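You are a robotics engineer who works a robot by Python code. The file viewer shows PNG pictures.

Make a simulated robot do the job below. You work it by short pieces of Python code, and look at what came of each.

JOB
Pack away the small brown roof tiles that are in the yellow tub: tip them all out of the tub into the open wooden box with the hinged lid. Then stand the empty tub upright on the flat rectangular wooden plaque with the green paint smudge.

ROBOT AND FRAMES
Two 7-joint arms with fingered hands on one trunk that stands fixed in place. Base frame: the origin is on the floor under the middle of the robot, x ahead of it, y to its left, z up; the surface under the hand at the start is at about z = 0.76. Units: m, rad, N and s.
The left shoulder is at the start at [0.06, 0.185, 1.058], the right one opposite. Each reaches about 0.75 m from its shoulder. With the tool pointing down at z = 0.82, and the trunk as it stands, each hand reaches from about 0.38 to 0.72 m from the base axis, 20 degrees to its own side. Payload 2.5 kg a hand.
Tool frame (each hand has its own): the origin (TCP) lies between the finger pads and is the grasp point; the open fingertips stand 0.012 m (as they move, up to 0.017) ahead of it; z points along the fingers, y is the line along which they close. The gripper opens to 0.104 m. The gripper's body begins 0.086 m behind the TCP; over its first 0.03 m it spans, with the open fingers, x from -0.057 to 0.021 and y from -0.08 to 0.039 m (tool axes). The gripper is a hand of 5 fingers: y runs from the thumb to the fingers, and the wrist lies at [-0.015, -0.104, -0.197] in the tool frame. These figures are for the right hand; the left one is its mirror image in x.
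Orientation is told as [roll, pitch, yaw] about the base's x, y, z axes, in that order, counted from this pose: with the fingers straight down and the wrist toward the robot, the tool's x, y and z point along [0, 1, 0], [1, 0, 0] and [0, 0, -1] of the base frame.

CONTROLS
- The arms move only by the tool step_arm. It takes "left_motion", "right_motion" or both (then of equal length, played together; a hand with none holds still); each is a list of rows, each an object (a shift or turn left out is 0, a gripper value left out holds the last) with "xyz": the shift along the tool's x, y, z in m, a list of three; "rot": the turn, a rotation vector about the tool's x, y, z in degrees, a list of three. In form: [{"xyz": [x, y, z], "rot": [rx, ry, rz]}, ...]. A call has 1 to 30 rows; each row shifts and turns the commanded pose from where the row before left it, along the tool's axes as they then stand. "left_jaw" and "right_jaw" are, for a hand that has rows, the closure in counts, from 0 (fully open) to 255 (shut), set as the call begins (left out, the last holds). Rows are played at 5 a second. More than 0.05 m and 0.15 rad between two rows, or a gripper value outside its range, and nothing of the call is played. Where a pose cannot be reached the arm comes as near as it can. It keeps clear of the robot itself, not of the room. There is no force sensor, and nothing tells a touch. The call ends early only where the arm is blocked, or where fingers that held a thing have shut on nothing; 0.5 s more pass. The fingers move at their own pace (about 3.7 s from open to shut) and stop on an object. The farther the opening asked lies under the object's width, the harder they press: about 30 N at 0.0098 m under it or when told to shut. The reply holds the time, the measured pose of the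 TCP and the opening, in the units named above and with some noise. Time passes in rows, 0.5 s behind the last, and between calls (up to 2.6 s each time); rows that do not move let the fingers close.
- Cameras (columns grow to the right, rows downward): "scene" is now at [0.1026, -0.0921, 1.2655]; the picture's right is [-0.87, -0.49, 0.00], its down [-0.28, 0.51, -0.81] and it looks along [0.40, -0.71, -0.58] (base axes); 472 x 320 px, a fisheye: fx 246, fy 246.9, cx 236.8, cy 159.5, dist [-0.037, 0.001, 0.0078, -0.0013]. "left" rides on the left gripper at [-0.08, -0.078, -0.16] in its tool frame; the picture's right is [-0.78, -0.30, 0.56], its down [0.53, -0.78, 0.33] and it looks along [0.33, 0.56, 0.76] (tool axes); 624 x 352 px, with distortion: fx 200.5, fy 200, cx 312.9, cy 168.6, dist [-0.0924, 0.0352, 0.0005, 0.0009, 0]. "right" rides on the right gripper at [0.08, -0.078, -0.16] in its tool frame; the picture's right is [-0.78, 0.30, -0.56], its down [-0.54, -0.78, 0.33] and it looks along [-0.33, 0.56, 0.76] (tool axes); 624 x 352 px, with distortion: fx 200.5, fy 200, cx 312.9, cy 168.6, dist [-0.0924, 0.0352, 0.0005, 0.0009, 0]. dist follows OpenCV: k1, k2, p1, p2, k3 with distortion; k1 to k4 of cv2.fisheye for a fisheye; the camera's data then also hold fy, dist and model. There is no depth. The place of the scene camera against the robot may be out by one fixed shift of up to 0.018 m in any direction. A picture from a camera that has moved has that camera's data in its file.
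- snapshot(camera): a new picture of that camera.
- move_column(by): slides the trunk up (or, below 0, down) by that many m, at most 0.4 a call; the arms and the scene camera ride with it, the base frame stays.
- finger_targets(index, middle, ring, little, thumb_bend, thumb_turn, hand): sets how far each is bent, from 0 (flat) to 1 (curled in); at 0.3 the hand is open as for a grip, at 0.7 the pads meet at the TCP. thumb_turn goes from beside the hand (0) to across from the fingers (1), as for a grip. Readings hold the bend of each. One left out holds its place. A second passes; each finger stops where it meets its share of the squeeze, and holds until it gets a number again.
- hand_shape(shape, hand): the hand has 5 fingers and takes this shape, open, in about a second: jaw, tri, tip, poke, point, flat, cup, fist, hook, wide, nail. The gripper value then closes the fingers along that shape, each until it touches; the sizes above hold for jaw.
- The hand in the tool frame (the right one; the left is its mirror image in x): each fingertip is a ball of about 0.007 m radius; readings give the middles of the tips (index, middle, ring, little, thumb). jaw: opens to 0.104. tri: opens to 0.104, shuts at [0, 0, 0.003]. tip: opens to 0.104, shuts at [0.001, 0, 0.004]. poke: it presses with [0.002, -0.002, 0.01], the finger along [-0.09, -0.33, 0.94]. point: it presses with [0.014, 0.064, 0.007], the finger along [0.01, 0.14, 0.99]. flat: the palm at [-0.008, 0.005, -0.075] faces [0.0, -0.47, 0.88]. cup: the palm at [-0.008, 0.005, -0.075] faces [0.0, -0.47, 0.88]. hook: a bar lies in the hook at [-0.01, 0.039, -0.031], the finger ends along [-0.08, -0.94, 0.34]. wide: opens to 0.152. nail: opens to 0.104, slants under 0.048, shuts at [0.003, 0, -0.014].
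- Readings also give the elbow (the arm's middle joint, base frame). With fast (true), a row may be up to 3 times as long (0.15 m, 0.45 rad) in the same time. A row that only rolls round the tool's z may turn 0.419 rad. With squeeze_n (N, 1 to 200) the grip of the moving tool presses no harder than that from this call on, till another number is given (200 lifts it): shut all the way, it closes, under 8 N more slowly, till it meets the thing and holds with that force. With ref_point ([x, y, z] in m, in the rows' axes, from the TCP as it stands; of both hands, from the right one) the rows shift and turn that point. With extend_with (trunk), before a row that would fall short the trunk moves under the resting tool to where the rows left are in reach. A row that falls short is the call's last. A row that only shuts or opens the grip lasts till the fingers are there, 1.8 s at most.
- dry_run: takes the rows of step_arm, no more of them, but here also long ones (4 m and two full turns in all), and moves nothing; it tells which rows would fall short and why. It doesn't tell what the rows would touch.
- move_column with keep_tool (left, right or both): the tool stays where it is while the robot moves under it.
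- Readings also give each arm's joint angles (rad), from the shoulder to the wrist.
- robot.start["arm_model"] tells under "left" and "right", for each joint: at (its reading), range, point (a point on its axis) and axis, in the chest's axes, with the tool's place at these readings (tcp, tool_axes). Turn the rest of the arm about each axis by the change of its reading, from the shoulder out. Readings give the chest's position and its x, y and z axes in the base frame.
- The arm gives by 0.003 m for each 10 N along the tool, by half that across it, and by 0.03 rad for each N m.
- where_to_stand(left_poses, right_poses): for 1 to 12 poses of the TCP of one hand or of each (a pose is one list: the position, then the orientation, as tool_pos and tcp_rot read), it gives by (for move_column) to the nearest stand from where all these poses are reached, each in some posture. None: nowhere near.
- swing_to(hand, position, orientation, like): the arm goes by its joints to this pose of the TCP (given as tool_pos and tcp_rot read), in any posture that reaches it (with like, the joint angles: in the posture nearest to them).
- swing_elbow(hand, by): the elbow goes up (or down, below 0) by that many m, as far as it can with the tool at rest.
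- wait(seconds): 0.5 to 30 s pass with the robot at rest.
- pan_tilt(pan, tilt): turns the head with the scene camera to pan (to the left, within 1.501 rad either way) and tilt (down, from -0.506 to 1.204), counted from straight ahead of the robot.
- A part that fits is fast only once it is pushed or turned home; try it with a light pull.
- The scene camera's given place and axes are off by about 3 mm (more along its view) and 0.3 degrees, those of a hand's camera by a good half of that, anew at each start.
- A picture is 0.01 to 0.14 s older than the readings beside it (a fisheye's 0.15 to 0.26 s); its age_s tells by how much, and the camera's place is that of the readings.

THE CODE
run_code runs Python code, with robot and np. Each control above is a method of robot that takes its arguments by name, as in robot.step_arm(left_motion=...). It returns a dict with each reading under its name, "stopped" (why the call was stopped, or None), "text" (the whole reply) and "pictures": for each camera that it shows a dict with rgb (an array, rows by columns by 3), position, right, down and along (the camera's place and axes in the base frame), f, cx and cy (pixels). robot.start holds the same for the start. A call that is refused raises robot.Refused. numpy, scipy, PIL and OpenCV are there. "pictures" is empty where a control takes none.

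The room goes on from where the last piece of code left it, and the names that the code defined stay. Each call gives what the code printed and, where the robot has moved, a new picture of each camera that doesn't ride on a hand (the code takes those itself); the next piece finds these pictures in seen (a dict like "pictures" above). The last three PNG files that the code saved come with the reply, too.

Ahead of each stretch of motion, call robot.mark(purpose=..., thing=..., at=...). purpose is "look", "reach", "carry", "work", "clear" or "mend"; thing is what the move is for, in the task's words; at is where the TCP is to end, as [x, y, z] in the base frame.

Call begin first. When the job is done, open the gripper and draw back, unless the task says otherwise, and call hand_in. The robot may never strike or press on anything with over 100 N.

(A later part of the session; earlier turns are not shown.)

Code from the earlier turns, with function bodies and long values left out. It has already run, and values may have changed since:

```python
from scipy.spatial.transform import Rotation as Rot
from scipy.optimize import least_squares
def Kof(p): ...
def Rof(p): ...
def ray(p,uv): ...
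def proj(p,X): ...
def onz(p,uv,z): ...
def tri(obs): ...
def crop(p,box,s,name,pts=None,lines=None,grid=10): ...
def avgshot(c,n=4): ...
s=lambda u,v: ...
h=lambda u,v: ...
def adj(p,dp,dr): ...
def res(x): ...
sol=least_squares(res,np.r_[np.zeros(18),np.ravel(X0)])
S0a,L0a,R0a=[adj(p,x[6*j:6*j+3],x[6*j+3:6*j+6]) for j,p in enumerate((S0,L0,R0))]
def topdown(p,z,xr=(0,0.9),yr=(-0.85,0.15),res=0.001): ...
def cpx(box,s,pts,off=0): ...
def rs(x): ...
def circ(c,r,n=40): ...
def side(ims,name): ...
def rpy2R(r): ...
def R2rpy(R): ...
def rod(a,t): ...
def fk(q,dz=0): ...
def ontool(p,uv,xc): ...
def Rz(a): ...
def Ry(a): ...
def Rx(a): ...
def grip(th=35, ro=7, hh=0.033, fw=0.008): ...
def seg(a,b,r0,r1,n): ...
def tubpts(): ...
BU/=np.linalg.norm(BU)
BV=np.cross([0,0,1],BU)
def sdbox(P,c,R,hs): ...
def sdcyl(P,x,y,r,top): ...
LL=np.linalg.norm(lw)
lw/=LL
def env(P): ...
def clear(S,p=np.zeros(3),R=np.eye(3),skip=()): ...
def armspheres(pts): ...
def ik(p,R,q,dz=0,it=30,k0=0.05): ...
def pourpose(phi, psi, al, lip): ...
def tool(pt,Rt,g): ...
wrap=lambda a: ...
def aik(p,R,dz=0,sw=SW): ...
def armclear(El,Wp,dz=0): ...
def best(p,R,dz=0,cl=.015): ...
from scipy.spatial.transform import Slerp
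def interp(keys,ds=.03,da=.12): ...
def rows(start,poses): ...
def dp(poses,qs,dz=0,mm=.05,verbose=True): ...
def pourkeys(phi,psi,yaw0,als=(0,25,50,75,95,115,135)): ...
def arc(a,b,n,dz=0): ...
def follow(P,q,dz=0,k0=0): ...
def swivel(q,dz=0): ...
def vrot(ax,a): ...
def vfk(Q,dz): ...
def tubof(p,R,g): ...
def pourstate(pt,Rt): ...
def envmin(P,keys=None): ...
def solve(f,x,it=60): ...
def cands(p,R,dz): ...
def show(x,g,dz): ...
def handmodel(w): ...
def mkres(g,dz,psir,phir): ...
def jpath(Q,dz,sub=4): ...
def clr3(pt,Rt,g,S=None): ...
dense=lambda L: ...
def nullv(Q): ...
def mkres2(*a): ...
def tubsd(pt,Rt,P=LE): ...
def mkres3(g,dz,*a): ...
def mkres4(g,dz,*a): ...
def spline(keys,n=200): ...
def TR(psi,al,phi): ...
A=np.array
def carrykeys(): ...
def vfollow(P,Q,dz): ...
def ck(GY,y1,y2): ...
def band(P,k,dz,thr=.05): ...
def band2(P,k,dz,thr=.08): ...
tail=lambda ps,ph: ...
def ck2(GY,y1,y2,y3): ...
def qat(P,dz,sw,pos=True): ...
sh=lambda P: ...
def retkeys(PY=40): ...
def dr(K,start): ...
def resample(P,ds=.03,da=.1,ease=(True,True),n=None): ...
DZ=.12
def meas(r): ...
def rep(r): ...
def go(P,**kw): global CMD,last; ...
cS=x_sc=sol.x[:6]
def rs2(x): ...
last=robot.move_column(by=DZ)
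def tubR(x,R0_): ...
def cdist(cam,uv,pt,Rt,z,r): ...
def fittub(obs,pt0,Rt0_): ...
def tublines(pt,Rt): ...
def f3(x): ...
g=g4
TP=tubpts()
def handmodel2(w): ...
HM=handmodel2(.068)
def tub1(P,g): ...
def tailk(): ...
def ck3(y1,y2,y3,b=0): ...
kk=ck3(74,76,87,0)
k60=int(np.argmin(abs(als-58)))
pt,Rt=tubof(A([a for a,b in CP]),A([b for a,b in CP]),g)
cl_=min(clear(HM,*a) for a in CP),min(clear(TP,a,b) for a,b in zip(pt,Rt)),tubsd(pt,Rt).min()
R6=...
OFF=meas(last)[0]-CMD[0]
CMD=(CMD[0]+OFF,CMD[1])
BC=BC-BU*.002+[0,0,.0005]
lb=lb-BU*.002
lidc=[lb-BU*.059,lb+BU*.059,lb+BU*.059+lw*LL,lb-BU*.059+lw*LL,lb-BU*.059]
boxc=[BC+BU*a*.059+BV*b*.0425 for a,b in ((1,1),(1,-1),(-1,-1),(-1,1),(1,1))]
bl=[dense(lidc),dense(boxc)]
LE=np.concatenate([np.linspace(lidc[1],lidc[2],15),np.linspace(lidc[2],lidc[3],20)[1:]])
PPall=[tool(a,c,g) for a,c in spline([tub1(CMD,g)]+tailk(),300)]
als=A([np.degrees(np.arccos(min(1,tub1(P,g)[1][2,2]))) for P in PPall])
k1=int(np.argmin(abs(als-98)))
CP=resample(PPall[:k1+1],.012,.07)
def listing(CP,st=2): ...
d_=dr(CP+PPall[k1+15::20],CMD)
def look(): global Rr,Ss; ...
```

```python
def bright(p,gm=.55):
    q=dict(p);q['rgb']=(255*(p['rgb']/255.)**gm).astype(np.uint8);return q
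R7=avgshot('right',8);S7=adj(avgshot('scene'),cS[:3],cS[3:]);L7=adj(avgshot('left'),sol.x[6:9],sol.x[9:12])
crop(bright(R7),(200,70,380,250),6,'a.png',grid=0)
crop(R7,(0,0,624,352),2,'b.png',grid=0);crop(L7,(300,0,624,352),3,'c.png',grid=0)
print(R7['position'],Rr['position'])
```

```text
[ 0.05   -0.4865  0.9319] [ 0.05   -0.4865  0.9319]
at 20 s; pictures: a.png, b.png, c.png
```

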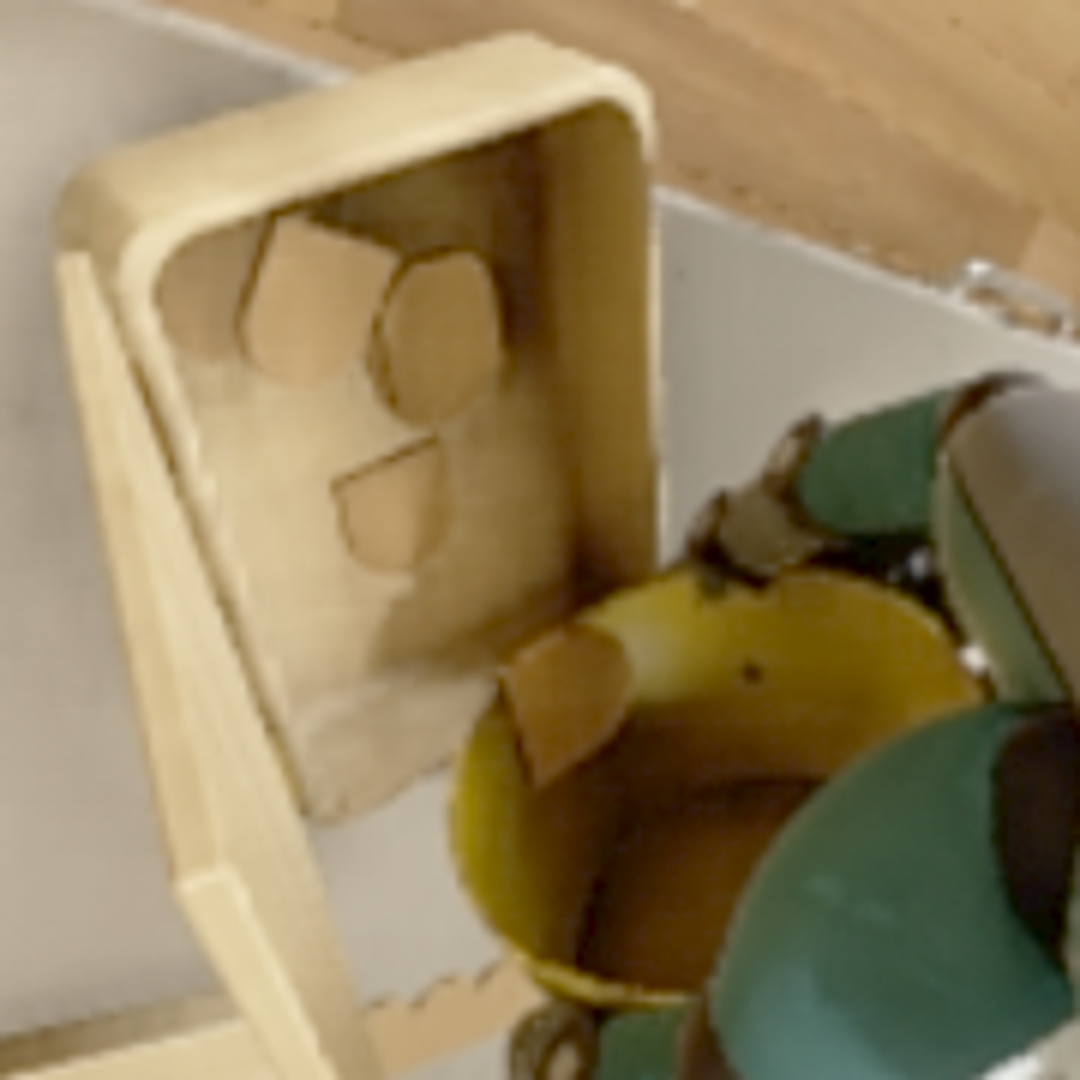

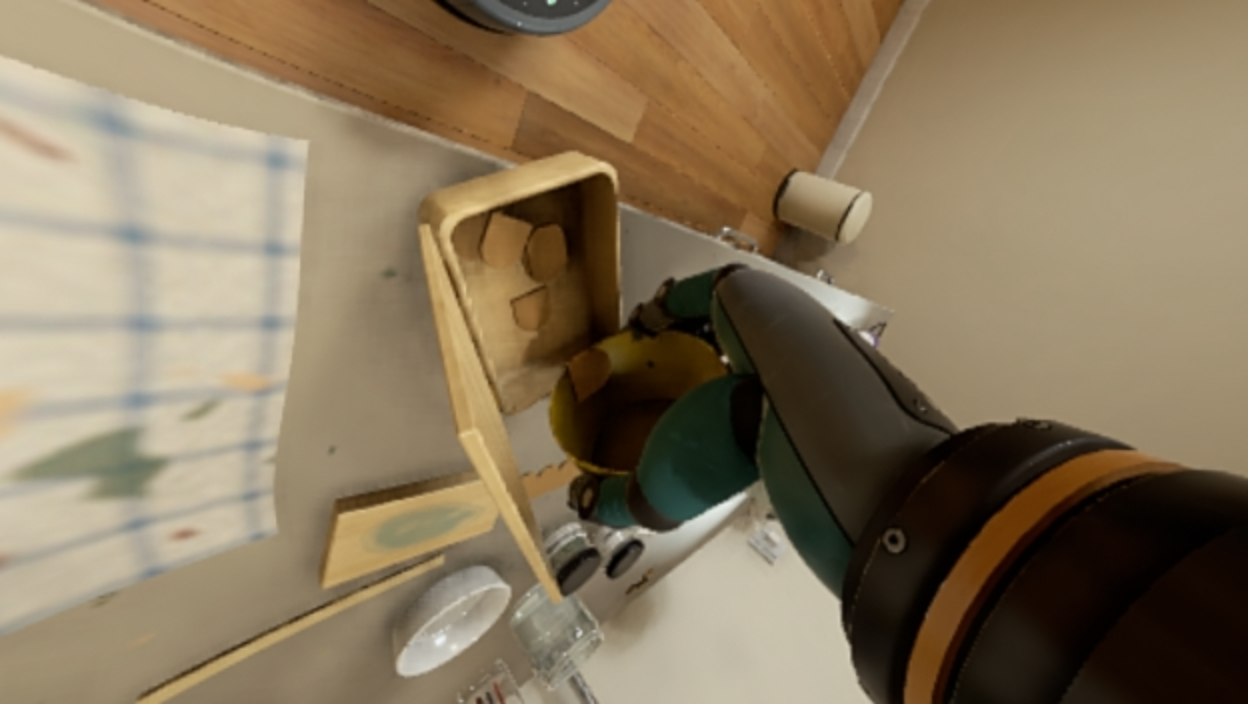

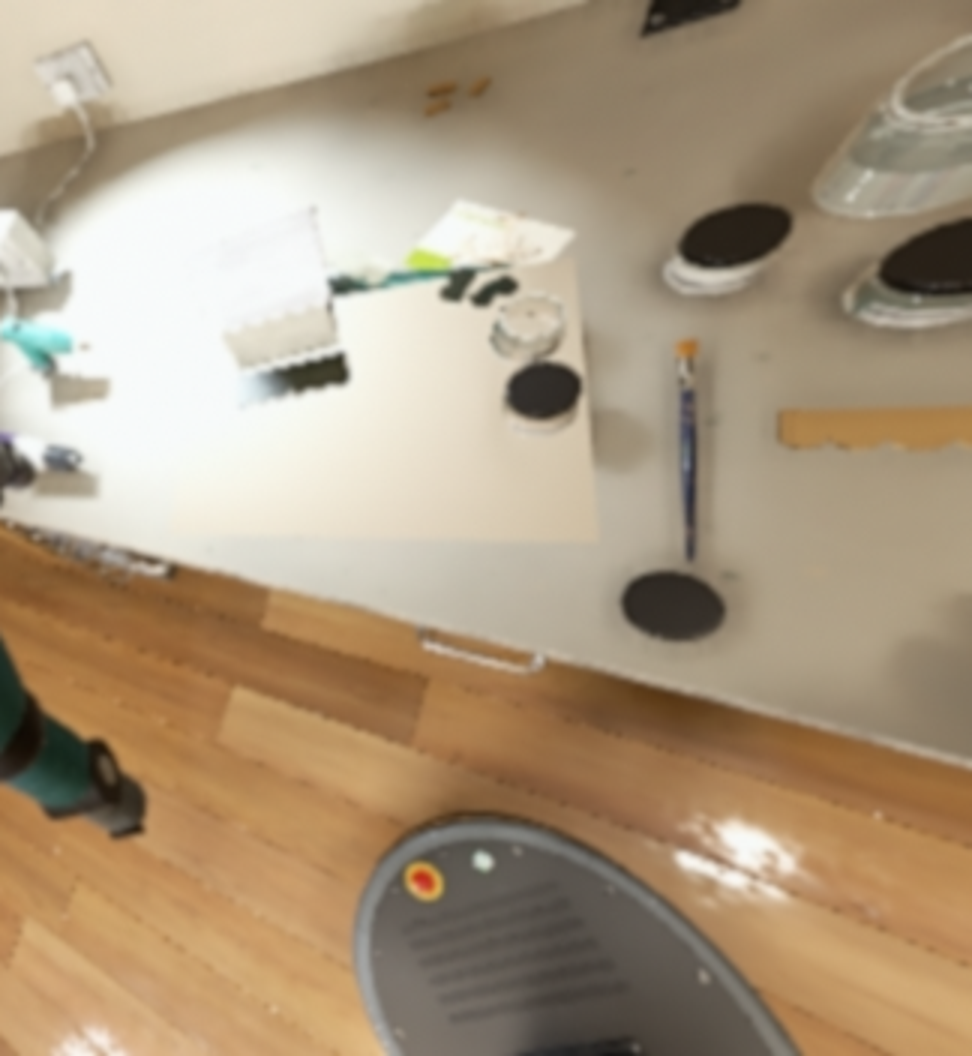

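```python
k2=int(np.argmin(abs(als-122)))
CP=resample(PPall[k1:k2+1],.012,.05);print(len(CP));listing(CP,3)
d_=dr(CP,CMD);print(d_)
if d_.startswith('every') and min(min(clr3(*tub1(P,g),g)) for P in CP)>.009:
    robot.mark(purpose='work',thing='tip the roof tiles into the wooden box',at=[float(v) for v in CP[-1][0]])
    r=go(CP);look();R8=Rr;S8=Ss
    crop(bright(R8),(180,40,420,280),5,'a.png',grid=0);crop(R8,(0,0,624,352),2,'c.png',grid=0)
```

```text
12
al98 psi173 phi29 [22.  2. 12.] [15. 14. 43.] 0.012
al105 psi172 phi28 [22.  2. 12.] [14. 14. 43.] 0.012
al113 psi169 phi28 [22.  2. 11.] [13. 14. 44.] 0.011
al120 psi165 phi27 [22.  2. 11.] [13. 15. 44.] 0.011
al122 psi164 phi27 [22.  2. 11.] [13. 15. 44.] 0.011
every row is in reach
t 23.0 stopped None pos [ 0.2018 -0.4511  0.8379] err [-0.001  -0.001   0.0007] [ 0.12  0.13 -0.18] w 0.0664 
q [0.525, 1.796, -2.182, 1.941, 1.47, 1.07, -2.033] elbow [0.0279, -0.4529, 1.2122] chest [0.0025, -0.0037, 1.1787] 
bend [0.44, 0.44, 0.45, 0.48, 0.45, 0.99] [[0.0059, 0.0412, 0.004], [-0.0102, 0.0412, 0.0035], [-0.0282, 0.0405, 0.0002], [-0.0425, 0.0395, -0.0134], [0.0002, -0.0403, 0.0027]]
at 23 s; pictures: scene, b.png, a.png, c.png
```

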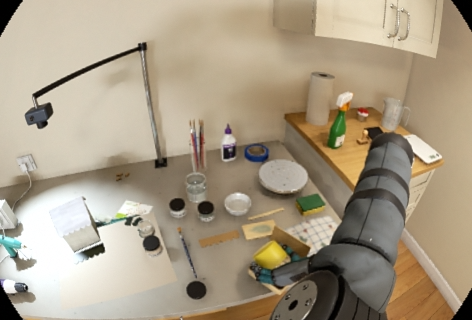

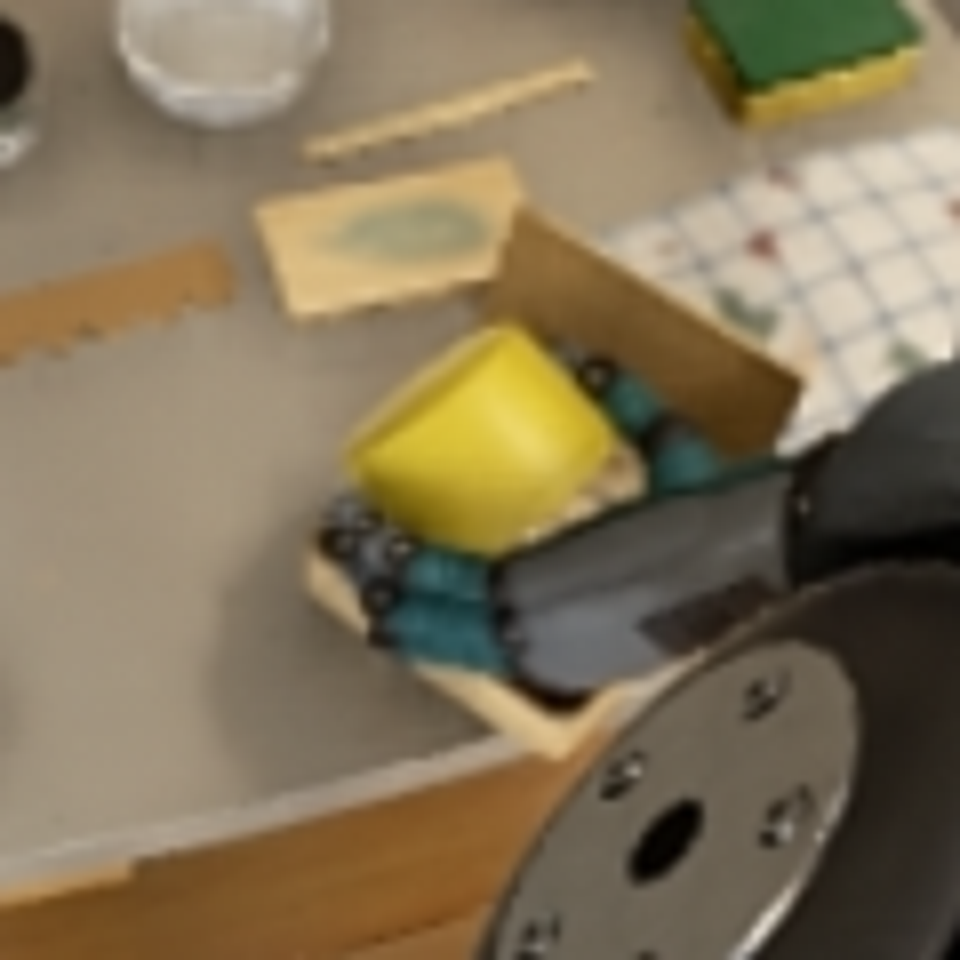

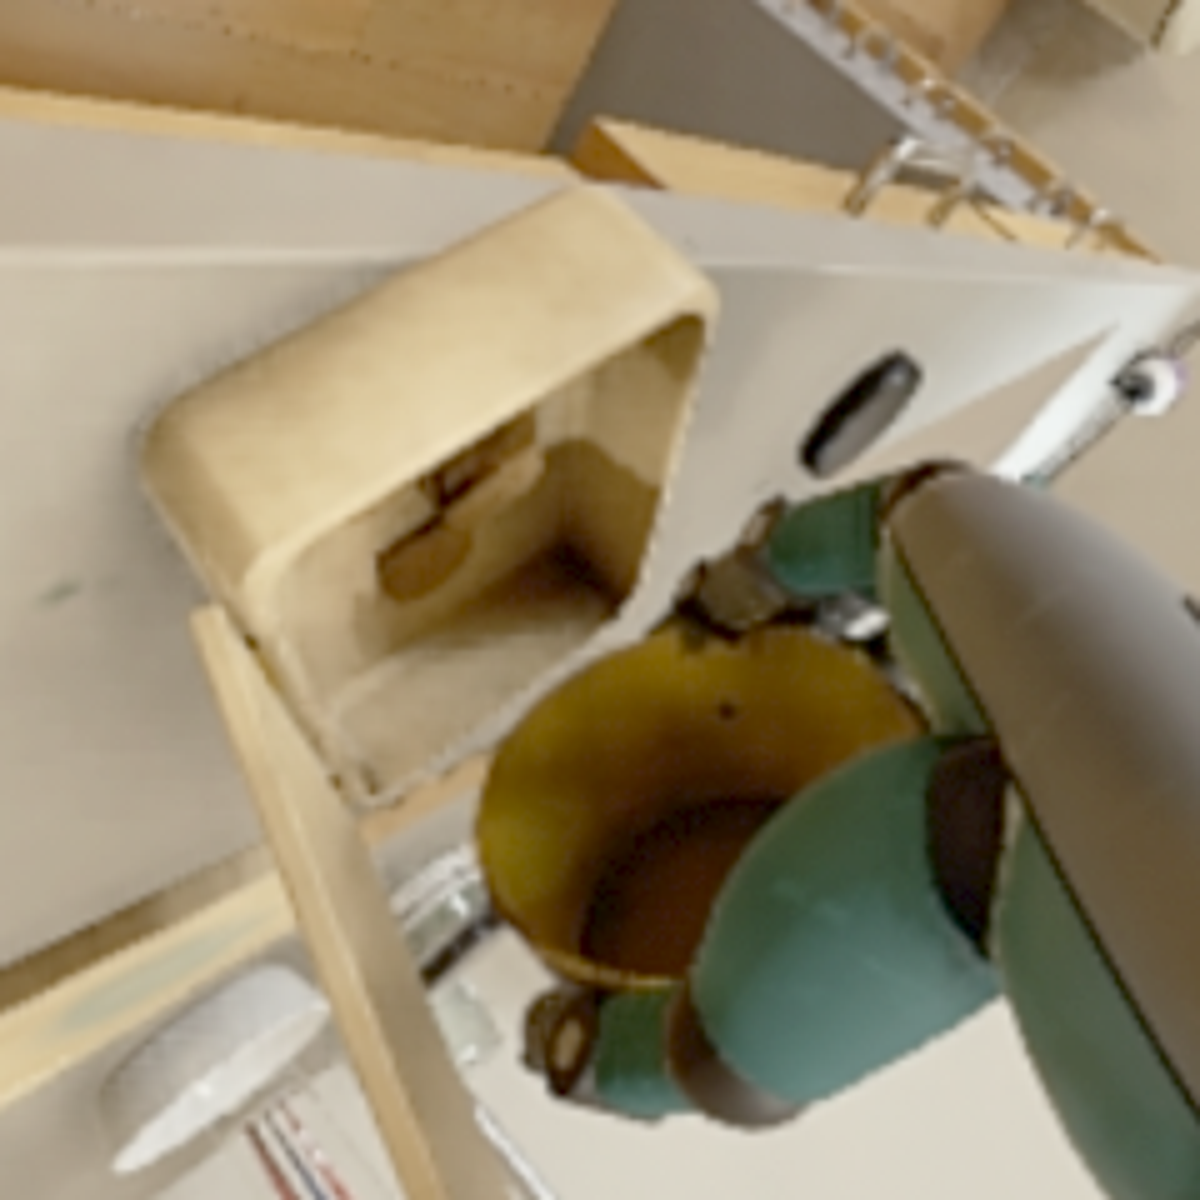

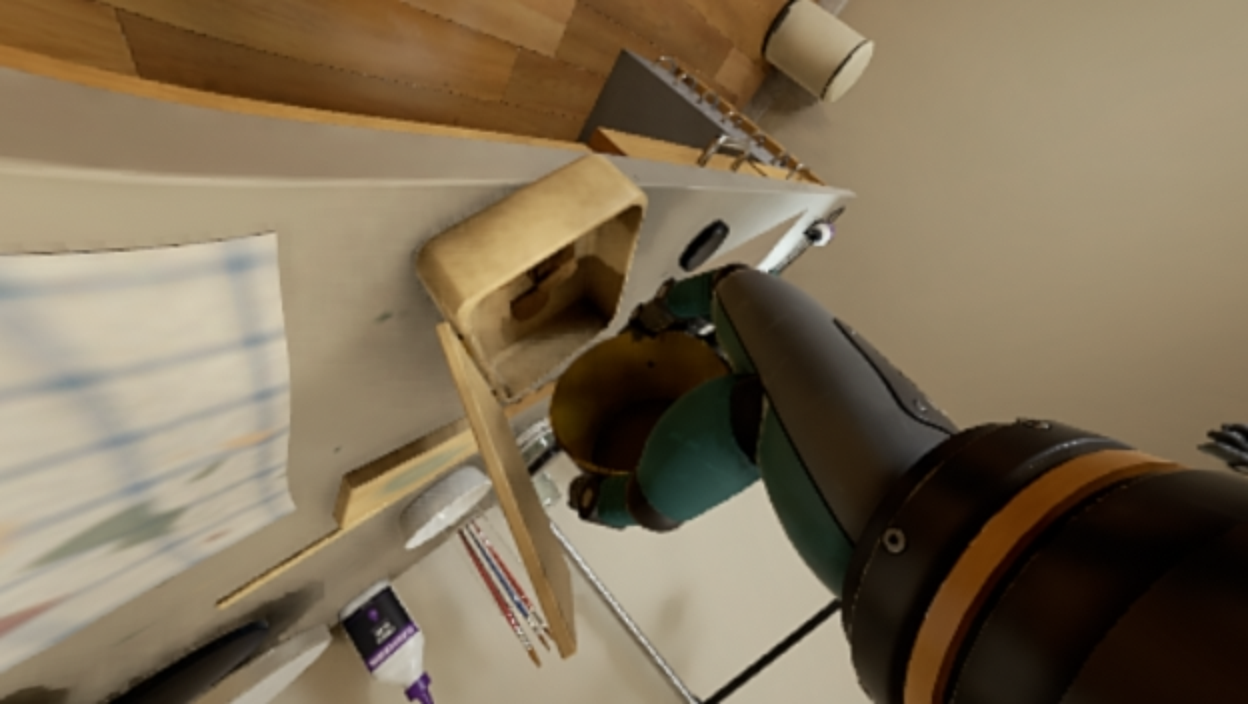

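```python
c4=lambda u,v:cpx((150,60),4,[(u,v)])[0];c8=lambda u,v:cpx((210,200),8,[(u,v)])[0]
def tri2(obs):
    X=tri(obs)[0];s_=least_squares(lambda X:np.concatenate([proj(p,X)[0]-uv for p,uv in obs]),X,x_scale=.001);return s_.x,s_.fun.round(1)
O={'P1':[(R7,c4(388,822)),(R6,c4(802,958)),(S8,c8(254,208)),(R0a,(293,234.5)),(S0a,(241.7,199))],
'P2':[(R6,c4(708,886)),(S8,c8(293,315)),(R0a,(273.2,242.5)),(S0a,(247,213))],
'P3':[(R7,c4(78,790)),(R8,h(351,490)),(R0a,(285.3,285))],'P3b':[(R7,c4(72,762)),(R8,h(343,476))],
'P4':[(R7,c4(47,937)),(R8,h(341,531)),(S8,c8(510,158))],
'lidtopX+':[(R7,c4(515,963)),(R8,h(569,656)),(R0a,(283,281)),(S0a,(279,193.5))],'lidtopX-':[(R7,c4(338,625)),(S8,c8(803,383)),(S0a,(321.5,216))],
'cloth':[(R7,h(308,141)),(R8,h(277,232))],'cloth2':[(R7,h(277,533)),(R8,h(296,509))]}
PC={}
for k,v in O.items(): PC[k],e=tri2(v);print(k,PC[k],e)
print(np.mean([PC[k] for k in ('P1','P2','P3','P4')],0),lidc)
pl=[dense([PC[k] for k in ('P1','P2','P3','P4','P1')])]
side([crop(R7,(150,200,300,320),6,None,lines=pl+bl),crop(R8,(160,190,310,340),6,None,lines=pl+bl)],'a.png')
side([crop(R6,(280,260,380,352),8,None,lines=pl),crop(S8,(220,200,320,280),9,None,lines=pl+tublines(*tub1(meas(last),g)))],'b.png')
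```

```text
P1 [ 0.3501 -0.56    0.7689] [-0.4 -0.5  0.9 -0.4  0.2 -0.4 -0.1  0.3  0.3  0.2]
P2 [ 0.3098 -0.5155  0.7687] [ 0.6  0.3 -0.1  0.4 -0.  -0.1  0.2  0.9]
P3 [ 0.2283 -0.59    0.7697] [ 1.2  0.3 -1.  -0.3  0.6  1.1]
P3b [ 0.2256 -0.588   0.7623] [ 0.7 -0.1 -0.7  0.3]
P4 [ 0.2637 -0.6303  0.7728] [ 0.5  0.5 -0.4 -0.5  0.8  0.1]
lidtopX+ [ 0.2086 -0.5247  0.8914] [  0.2  13.4   1.7 -22.9  -0.4  13.4   9.4  -2.3]
lidtopX- [ 0.115  -0.4968  0.8768] [ 0.  -0.1  0.2 -0.8 -0.2  0.1]
cloth [ 0.0844 -0.4837  0.7654] [ 2.6 -0.4 -1.7  0.7]
cloth2 [ 0.2184 -0.6133  0.7624] [ 1.2 -0.1 -1.2  0.6]
[ 0.288  -0.574   0.7701] [array([ 0.1172, -0.4739,  0.791 ]), array([ 0.2321, -0.5007,  0.791 ]), array([ 0.2267, -0.5238,  0.878 ]), array([ 0.1118, -0.497 ,  0.878 ]), array([ 0.1172, -0.4739,  0.791 ])]
at 23 s; pictures: a.png, b.png
```

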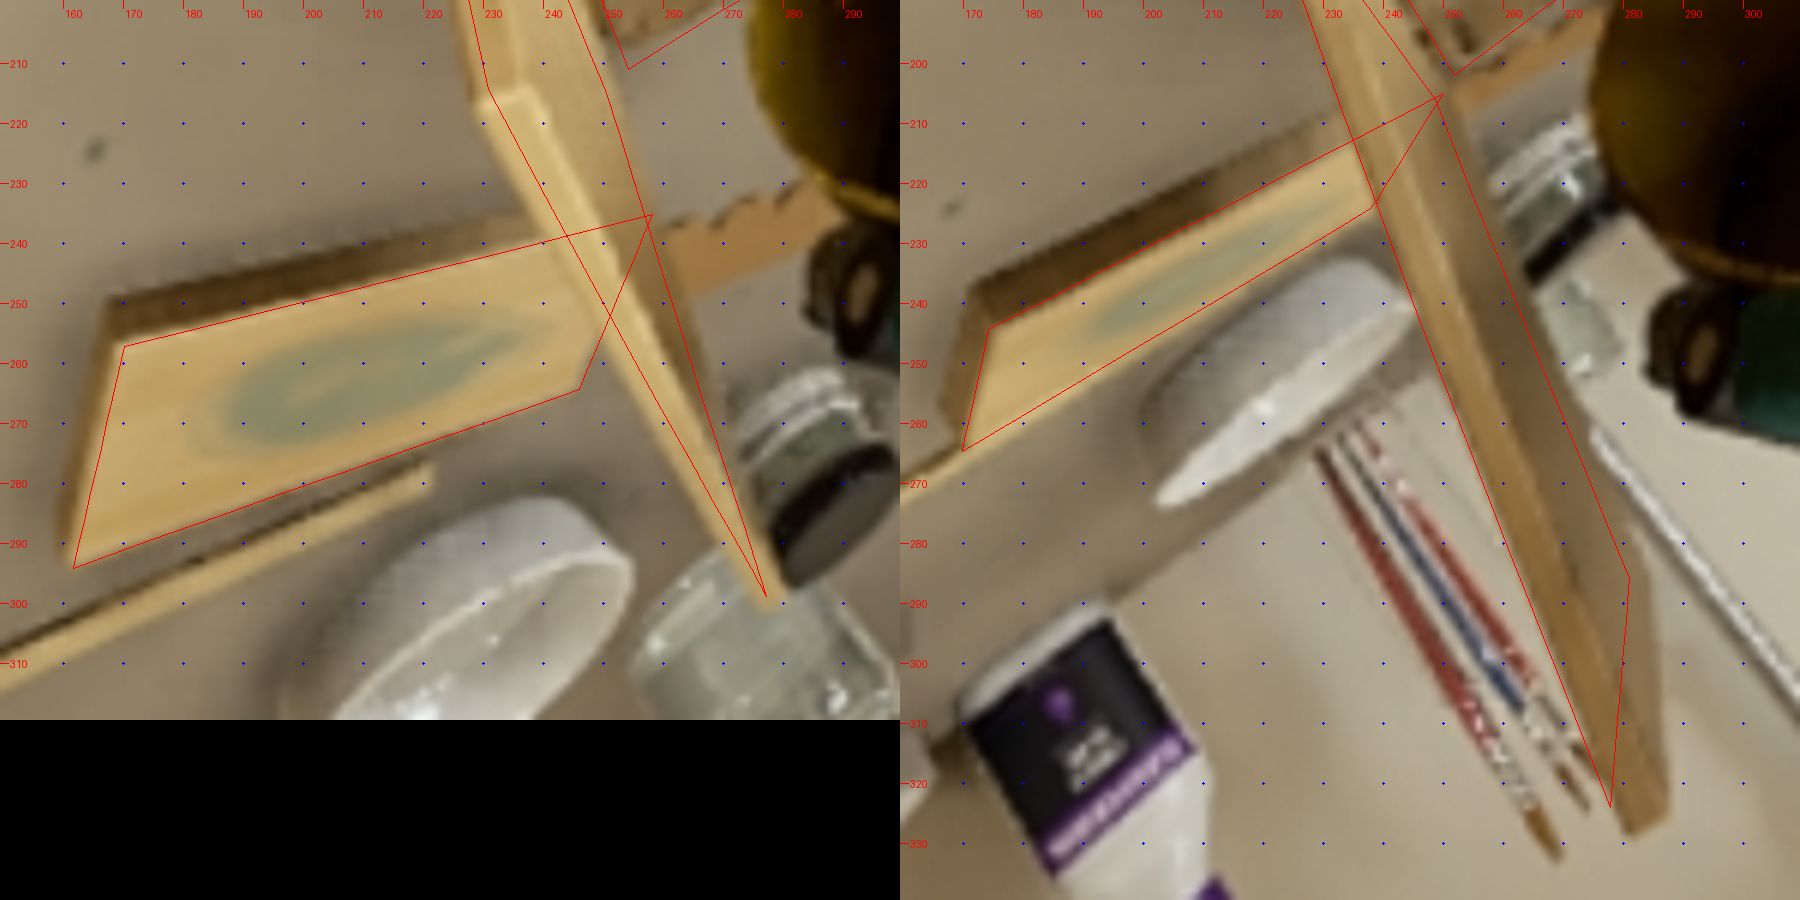

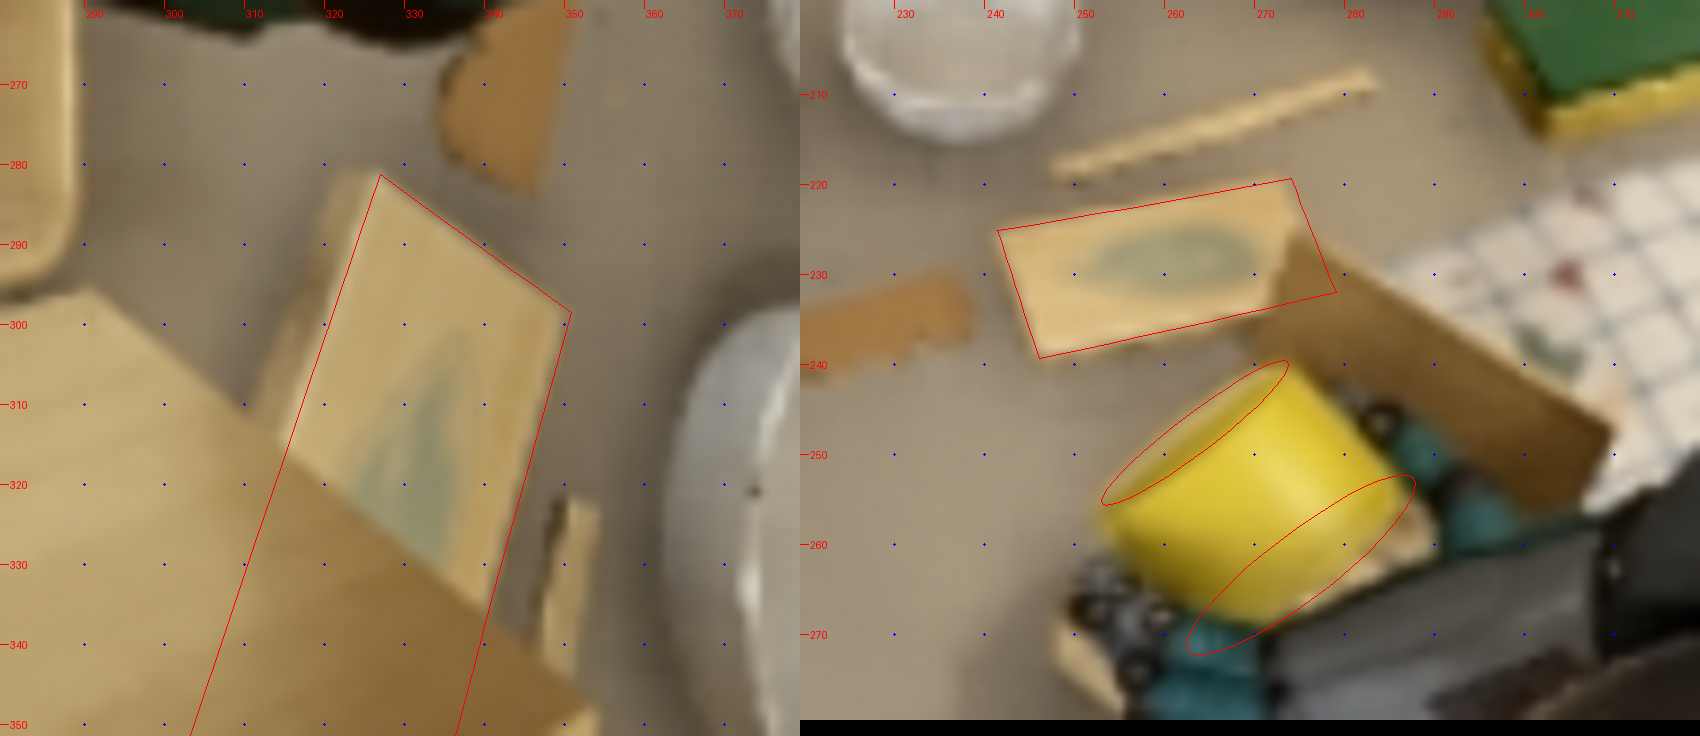

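```python
PL=A([.290,-.574,.769]);HOp=handmodel2(.1)
for PY in range(25,75,5):
    cs=[clear(HM,*tool(PL+[0,0,z],Rz(PY),g),('table',)) for z in (0,.02,.04,.06,.08)];co=[clear(HOp,*tool(PL+[0,0,z],Rz(PY),g),('table',)) for z in (0,.02,.04,.06,.08)]
    o=aik(*tool(PL,Rz(PY),g),DZ)
    print(PY,' '.join('%d%s'%(c[0]*1000,c[1][0]) for c in cs),'|',' '.join('%d%s'%(c[0]*1000,c[1][0]) for c in co),None if o is None else o[0][0,3].round(2))
OFF=meas(last)[0]-CMD[0];CMD=(CMD[0]+OFF,CMD[1]);PY=45
endP=tool(PL+[0,0,.018],Rz(PY),g);preP=tool(PL+[.002,-.005,.05],Rz(PY),g)
def mkpath(x,n=60):
    sl=Slerp([0,1],Rot.from_matrix([CMD[1],endP[1]]));X=x.reshape(3,6);ks=[CMD]
    for i,t in enumerate((.08,.35,.72)): ks.append((X[i,:3],Rot.from_rotvec(X[i,3:]*4).as_matrix()@sl(t).as_matrix()))
    return spline(ks+[preP,endP],n)
def pclear(P):
    p=A([a for a,b in P]);R=A([b for a,b in P]);pt,Rt=tubof(p,R,g)
    return np.minimum((envmin(np.einsum('nij,kj->nki',R,HM[:,:3])+p[:,None])-HM[:,3]).min(1),np.minimum(tubsd(pt,Rt,LE).min(1)-.003,envmin(np.einsum('nij,kj->nki',Rt,TP[:,:3])+pt[:,None]).min(1)))
def fr(x):
    P=mkpath(x,40);p=A([a for a,b in P]);R=Rot.from_matrix([b for a,b in P]);want=np.minimum(np.minimum(.011+np.arange(40)*.003,.028),.018+np.arange(40)[::-1]*.003)
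    dp_=np.c_[np.diff(p,axis=0),.15*(R[1:]*R[:-1].inv()).as_rotvec()]
    return np.r_[dp_.ravel(),2*np.diff(dp_,axis=0).ravel(),3*np.maximum(0,want-pclear(P))]
x0=A([[.22,-.445,.90,0,0,0],[.26,-.52,.935,0,0,0],[.30,-.58,.90,0,0,0]]).ravel()
sr=least_squares(fr,x0,x_scale=.01,max_nfev=40);print(sr.x.reshape(3,6))
CP=resample(mkpath(sr.x,200),.025,.125);print(len(CP),(pclear(CP)*1000).round());print(A([a for a,b in CP])[::2]);print(dr(CP,CMD),dr(CP[1::2]+[endP,tool(PL,Rz(PY),g)],CMD))
```

```text
25 -6l 0l 9l 15l 28l | -6l 0l 9l 15l 24l 1.29
30 7l 11l 12l 16l 27l | 7l 11l 12l 14l 23l 1.19
35 21l 19l 14l 18l 27l | 20b 19l 14l 15l 20l 1.09
40 27l 22l 18l 19l 26l | 18b 19l 16l 14l 18l 0.96
45 30b 26l 22l 21l 26l | 16b 19l 17l 14l 16l 0.81
50 29b 29l 25l 22l 26l | 15b 18l 16l 14l 14l 0.62
55 28b 31l 28l 24l 25l | 15b 18l 15l 13l 12l 0.2
60 26b 31b 29l 26l 25l | 13b 18b 15l 12l 10l None
65 24c 24c 27c 27l 25l | 12b 17b 17l 13l 10l None
70 14c 14c 17c 25c 25l | 11b 14c 17c 15l 11l None
[[ 0.2269 -0.4453  0.8652  0.019   0.0061 -0.0184]
 [ 0.2762 -0.472   0.9101  0.0154  0.0173 -0.0159]
 [ 0.3024 -0.5466  0.9018  0.0572  0.0083 -0.0273]]
28 [13. 17. 22. 26. 28. 29. 29. 29. 28. 28. 28. 28. 28. 28. 28. 28. 28. 28. 29. 30. 32. 33. 33. 31. 27. 26. 27. 27.]
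[[ 0.2049 -0.4501  0.8413]
 [ 0.2202 -0.4459  0.858 ]
 [ 0.238  -0.4466  0.8768]
 [ 0.2547 -0.4539  0.893 ]
 [ 0.2696 -0.4653  0.9057]
 [ 0.2822 -0.4792  0.9132]
 [ 0.2916 -0.4942  0.915 ]
 [ 0.2977 -0.5096  0.9127]
 [ 0.301  -0.5247  0.9084]
 [ 0.3023 -0.539   0.904 ]
 [ 0.3023 -0.5524  0.9002]
 [ 0.3013 -0.5645  0.8925]
 [ 0.2983 -0.5697  0.8572]
 [ 0.2964 -0.5653  0.8272]]
every row is in reach every row is in reach
at 23 s; pictures: scene
```

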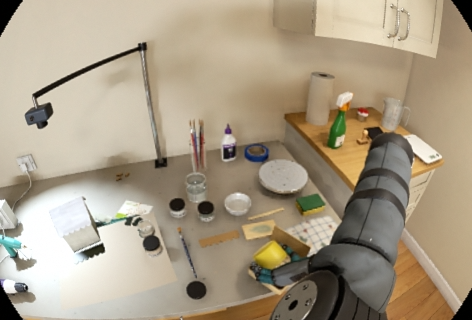

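```python
robot.mark(purpose='carry',thing='empty yellow tub to the wooden plaque',at=[float(v) for v in tool(PL,Rz(PY),g)[0]])
r=go(CP)
R9=avgshot('right');S9=adj(avgshot('scene'),cS[:3],cS[3:])
tl=tublines(*tub1(meas(r),g));print(tub1(meas(r),g))
crop(R9,(220,100,400,290),6,'a.png',lines=tl+pl+bl,grid=0)
crop(S9,(215,180,315,300),9,'b.png',lines=tl+pl,grid=0);crop(R9,(0,0,624,352),2,'c.png',grid=0)
```

```text
t 28.9 stopped None pos [ 0.296  -0.5621  0.8211] err [-0.      0.0022 -0.0001] [-0.   -0.05 -0.08] w 0.0664 
q [0.113, 1.454, -1.552, 0.939, 1.295, 1.089, 1.585] elbow [0.0662, -0.4498, 1.127] chest [0.0033, -0.0034, 1.1787] 
bend [0.44, 0.44, 0.45, 0.48, 0.45, 0.99] [[0.0059, 0.0412, 0.004], [-0.0102, 0.0412, 0.0035], [-0.0282, 0.0405, 0.0002], [-0.0425, 0.0395, -0.0134], [0.0002, -0.0403, 0.0027]]
(array([ 0.29  , -0.5718,  0.7868]), array([[ 0.7081, -0.7061, -0.001 ],
       [ 0.7061,  0.7081,  0.    ],
       [ 0.0007, -0.0007,  1.    ]]))
at 29 s; pictures: scene, a.png, b.png, c.png
```

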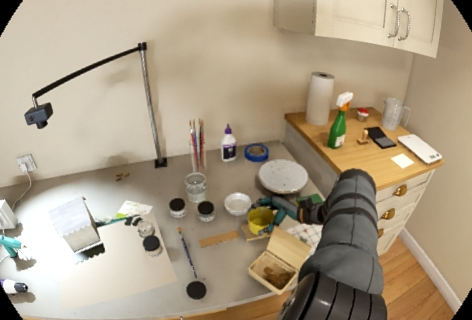

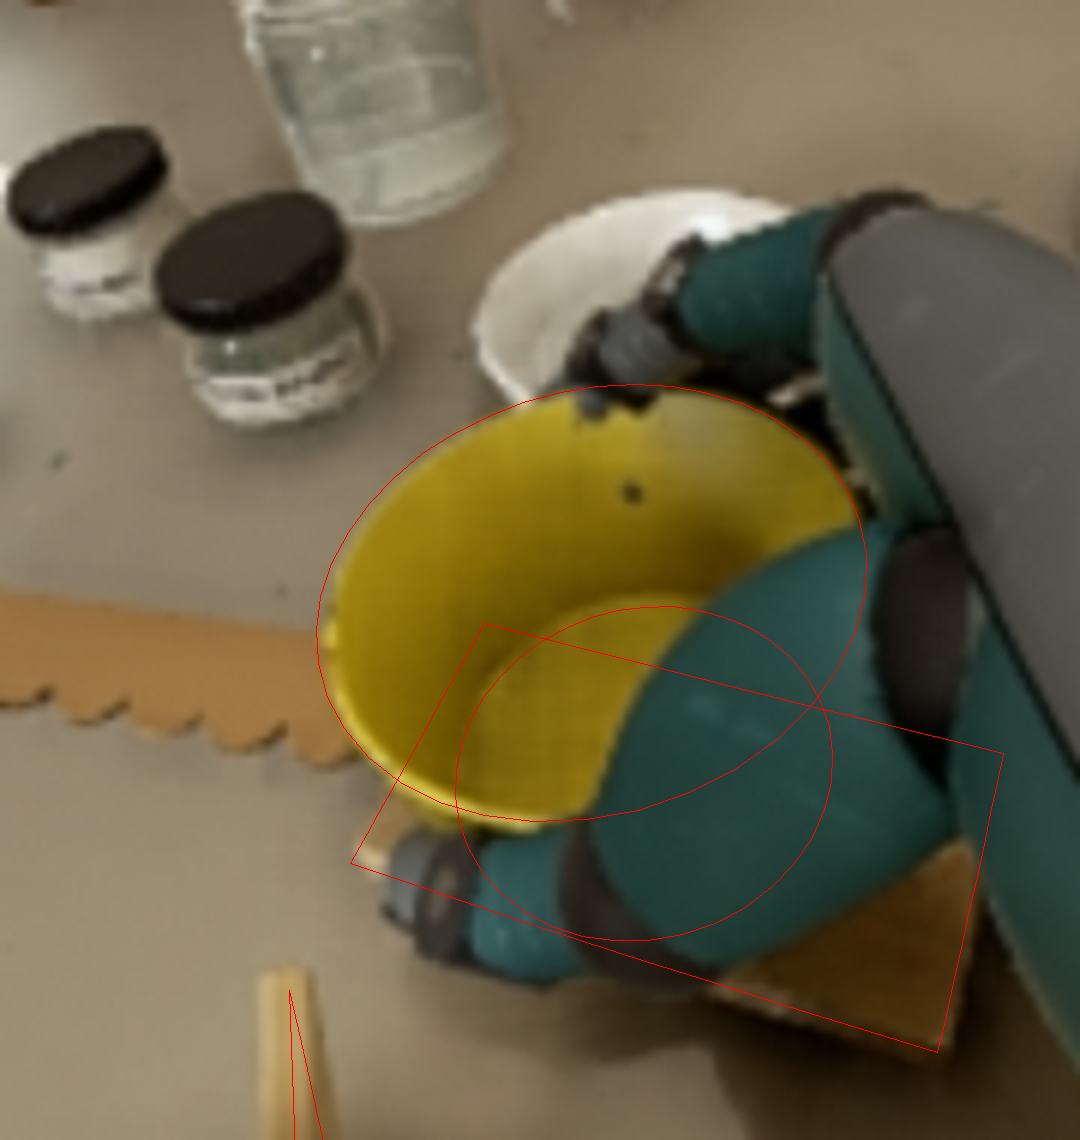

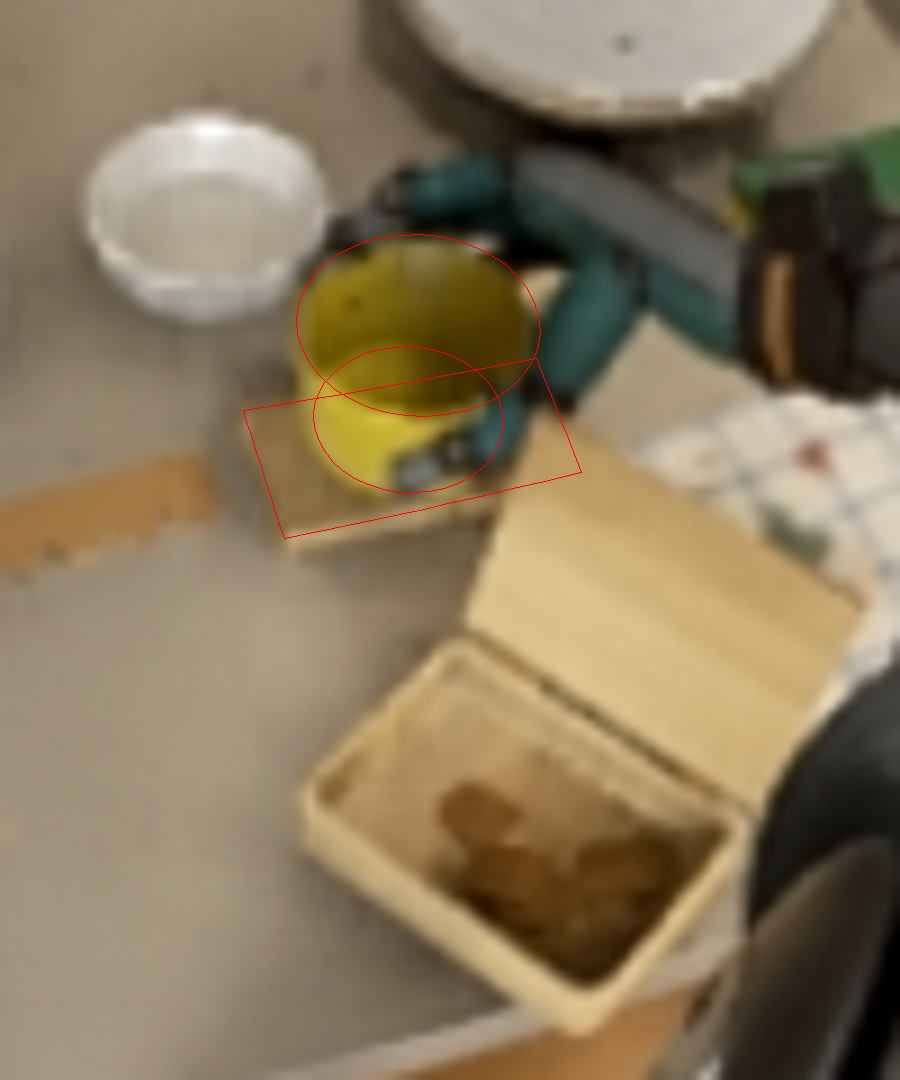

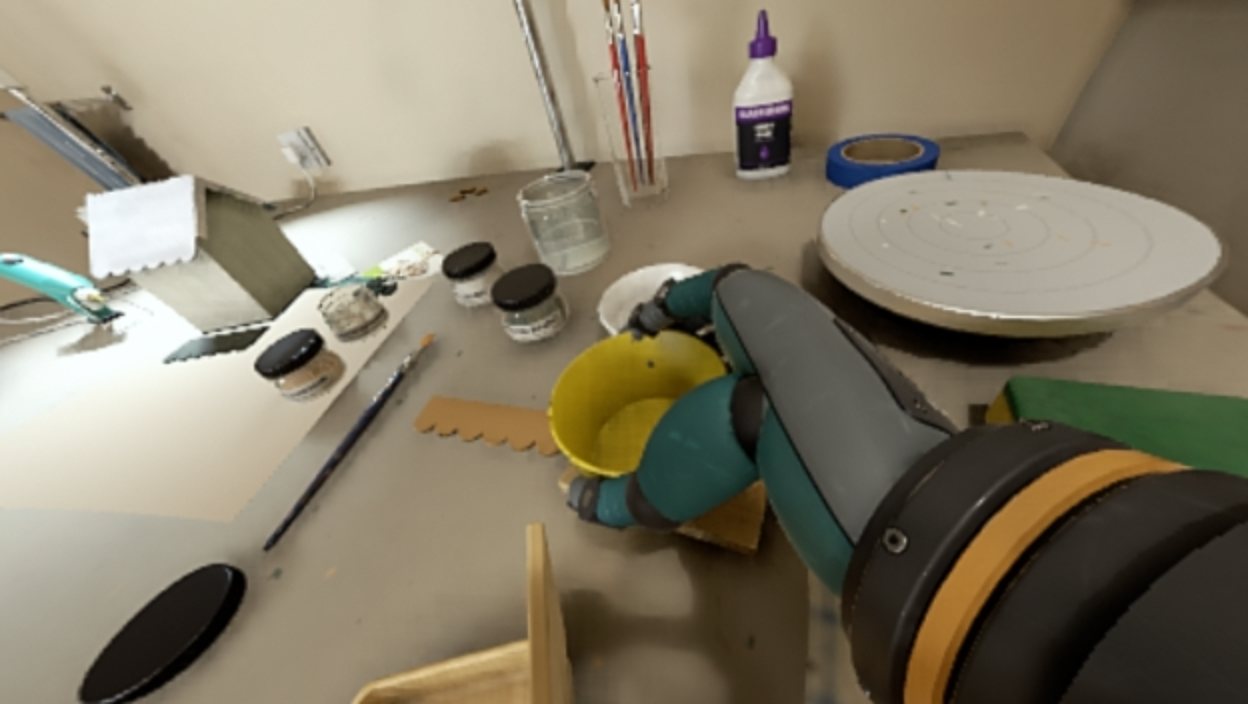

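```python
OFF=meas(last)[0]-CMD[0];CMD=(CMD[0]+OFF,CMD[1])
PL=A([.2895,-.5745,.769]);G2=tool(PL-[0,0,.0007],Rz(PY),g)
robot.mark(purpose='carry',thing='empty yellow tub to the wooden plaque',at=[float(v) for v in G2[0]])
r=go(resample([CMD,G2],.007,.1));print(tub1(meas(r),g)[0])
R10=avgshot('right');S10=adj(avgshot('scene'),cS[:3],cS[3:]);tl=tublines(PL,np.eye(3))
side([crop(R9,(255,140,395,290),6,None,grid=20),crop(R10,(255,140,395,290),6,None,lines=tl+pl,grid=20)],'a.png')
crop(S10,(225,190,305,260),11,'b.png',lines=tl+pl,grid=0)
HF=handmodel2(.104)
for d in ([0,0,1],[-.3,0,1],[-.5,0,1],[-.5,-.1,1],[-1,0,1],[-1,-.15,1]):
    d=Rz(PY)@A(d,float);o=[]
    for z in (0,.01,.02,.03,.04,.06,.08,.1):
        P=(G2[0]+d*z,G2[1]);W_=HF[:,:3]@P[1].T+P[0];o.append('%d/%d'%(1000*(tubsd(A([PL]),A([np.eye(3)]),W_)[0]-HF[:,3]).min(),1000*clear(HF,*P,('table',))[0]))
    print(d.round(2),o)
```

```text
t 30.4 stopped None pos [ 0.2947 -0.5664  0.8053] err [-0.0008 -0.0016  0.0028] [-0.04 -0.18  0.04] w 0.0659 
q [0.106, 1.36, -1.552, 0.794, 1.274, 1.114, 1.637] elbow [0.0662, -0.4443, 1.1041] chest [0.0022, -0.0021, 1.1787] 
bend [0.44, 0.44, 0.45, 0.48, 0.46, 0.99] [[0.0059, 0.0412, 0.004], [-0.0102, 0.0412, 0.0035], [-0.0269, 0.0382, 0.0001], [-0.0425, 0.0395, -0.0134], [0.0017, -0.041, 0.0031]]
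[ 0.2888 -0.5761  0.771 ]
[0. 0. 1.] ['2/15', '4/19', '7/18', '10/16', '13/15', '27/13', '45/14', '64/20']
[-0.21 -0.21  1.  ] ['2/15', '4/18', '7/17', '11/15', '14/14', '29/11', '47/8', '67/15']
[-0.35 -0.35  1.  ] ['2/15', '5/18', '8/17', '11/16', '15/15', '30/15', '49/17', '70/28']
[-0.28 -0.42  1.  ] ['2/15', '4/19', '6/19', '8/19', '11/19', '27/20', '47/22', '67/33']
[-0.71 -0.71  1.  ] ['2/15', '6/19', '9/20', '14/23', '20/27', '40/37', '64/33', '89/30']
[-0.6  -0.81  1.  ] ['2/15', '5/20', '7/22', '9/26', '15/31', '35/33', '59/28', '84/26']
at 30 s; pictures: scene, a.png, b.png
```

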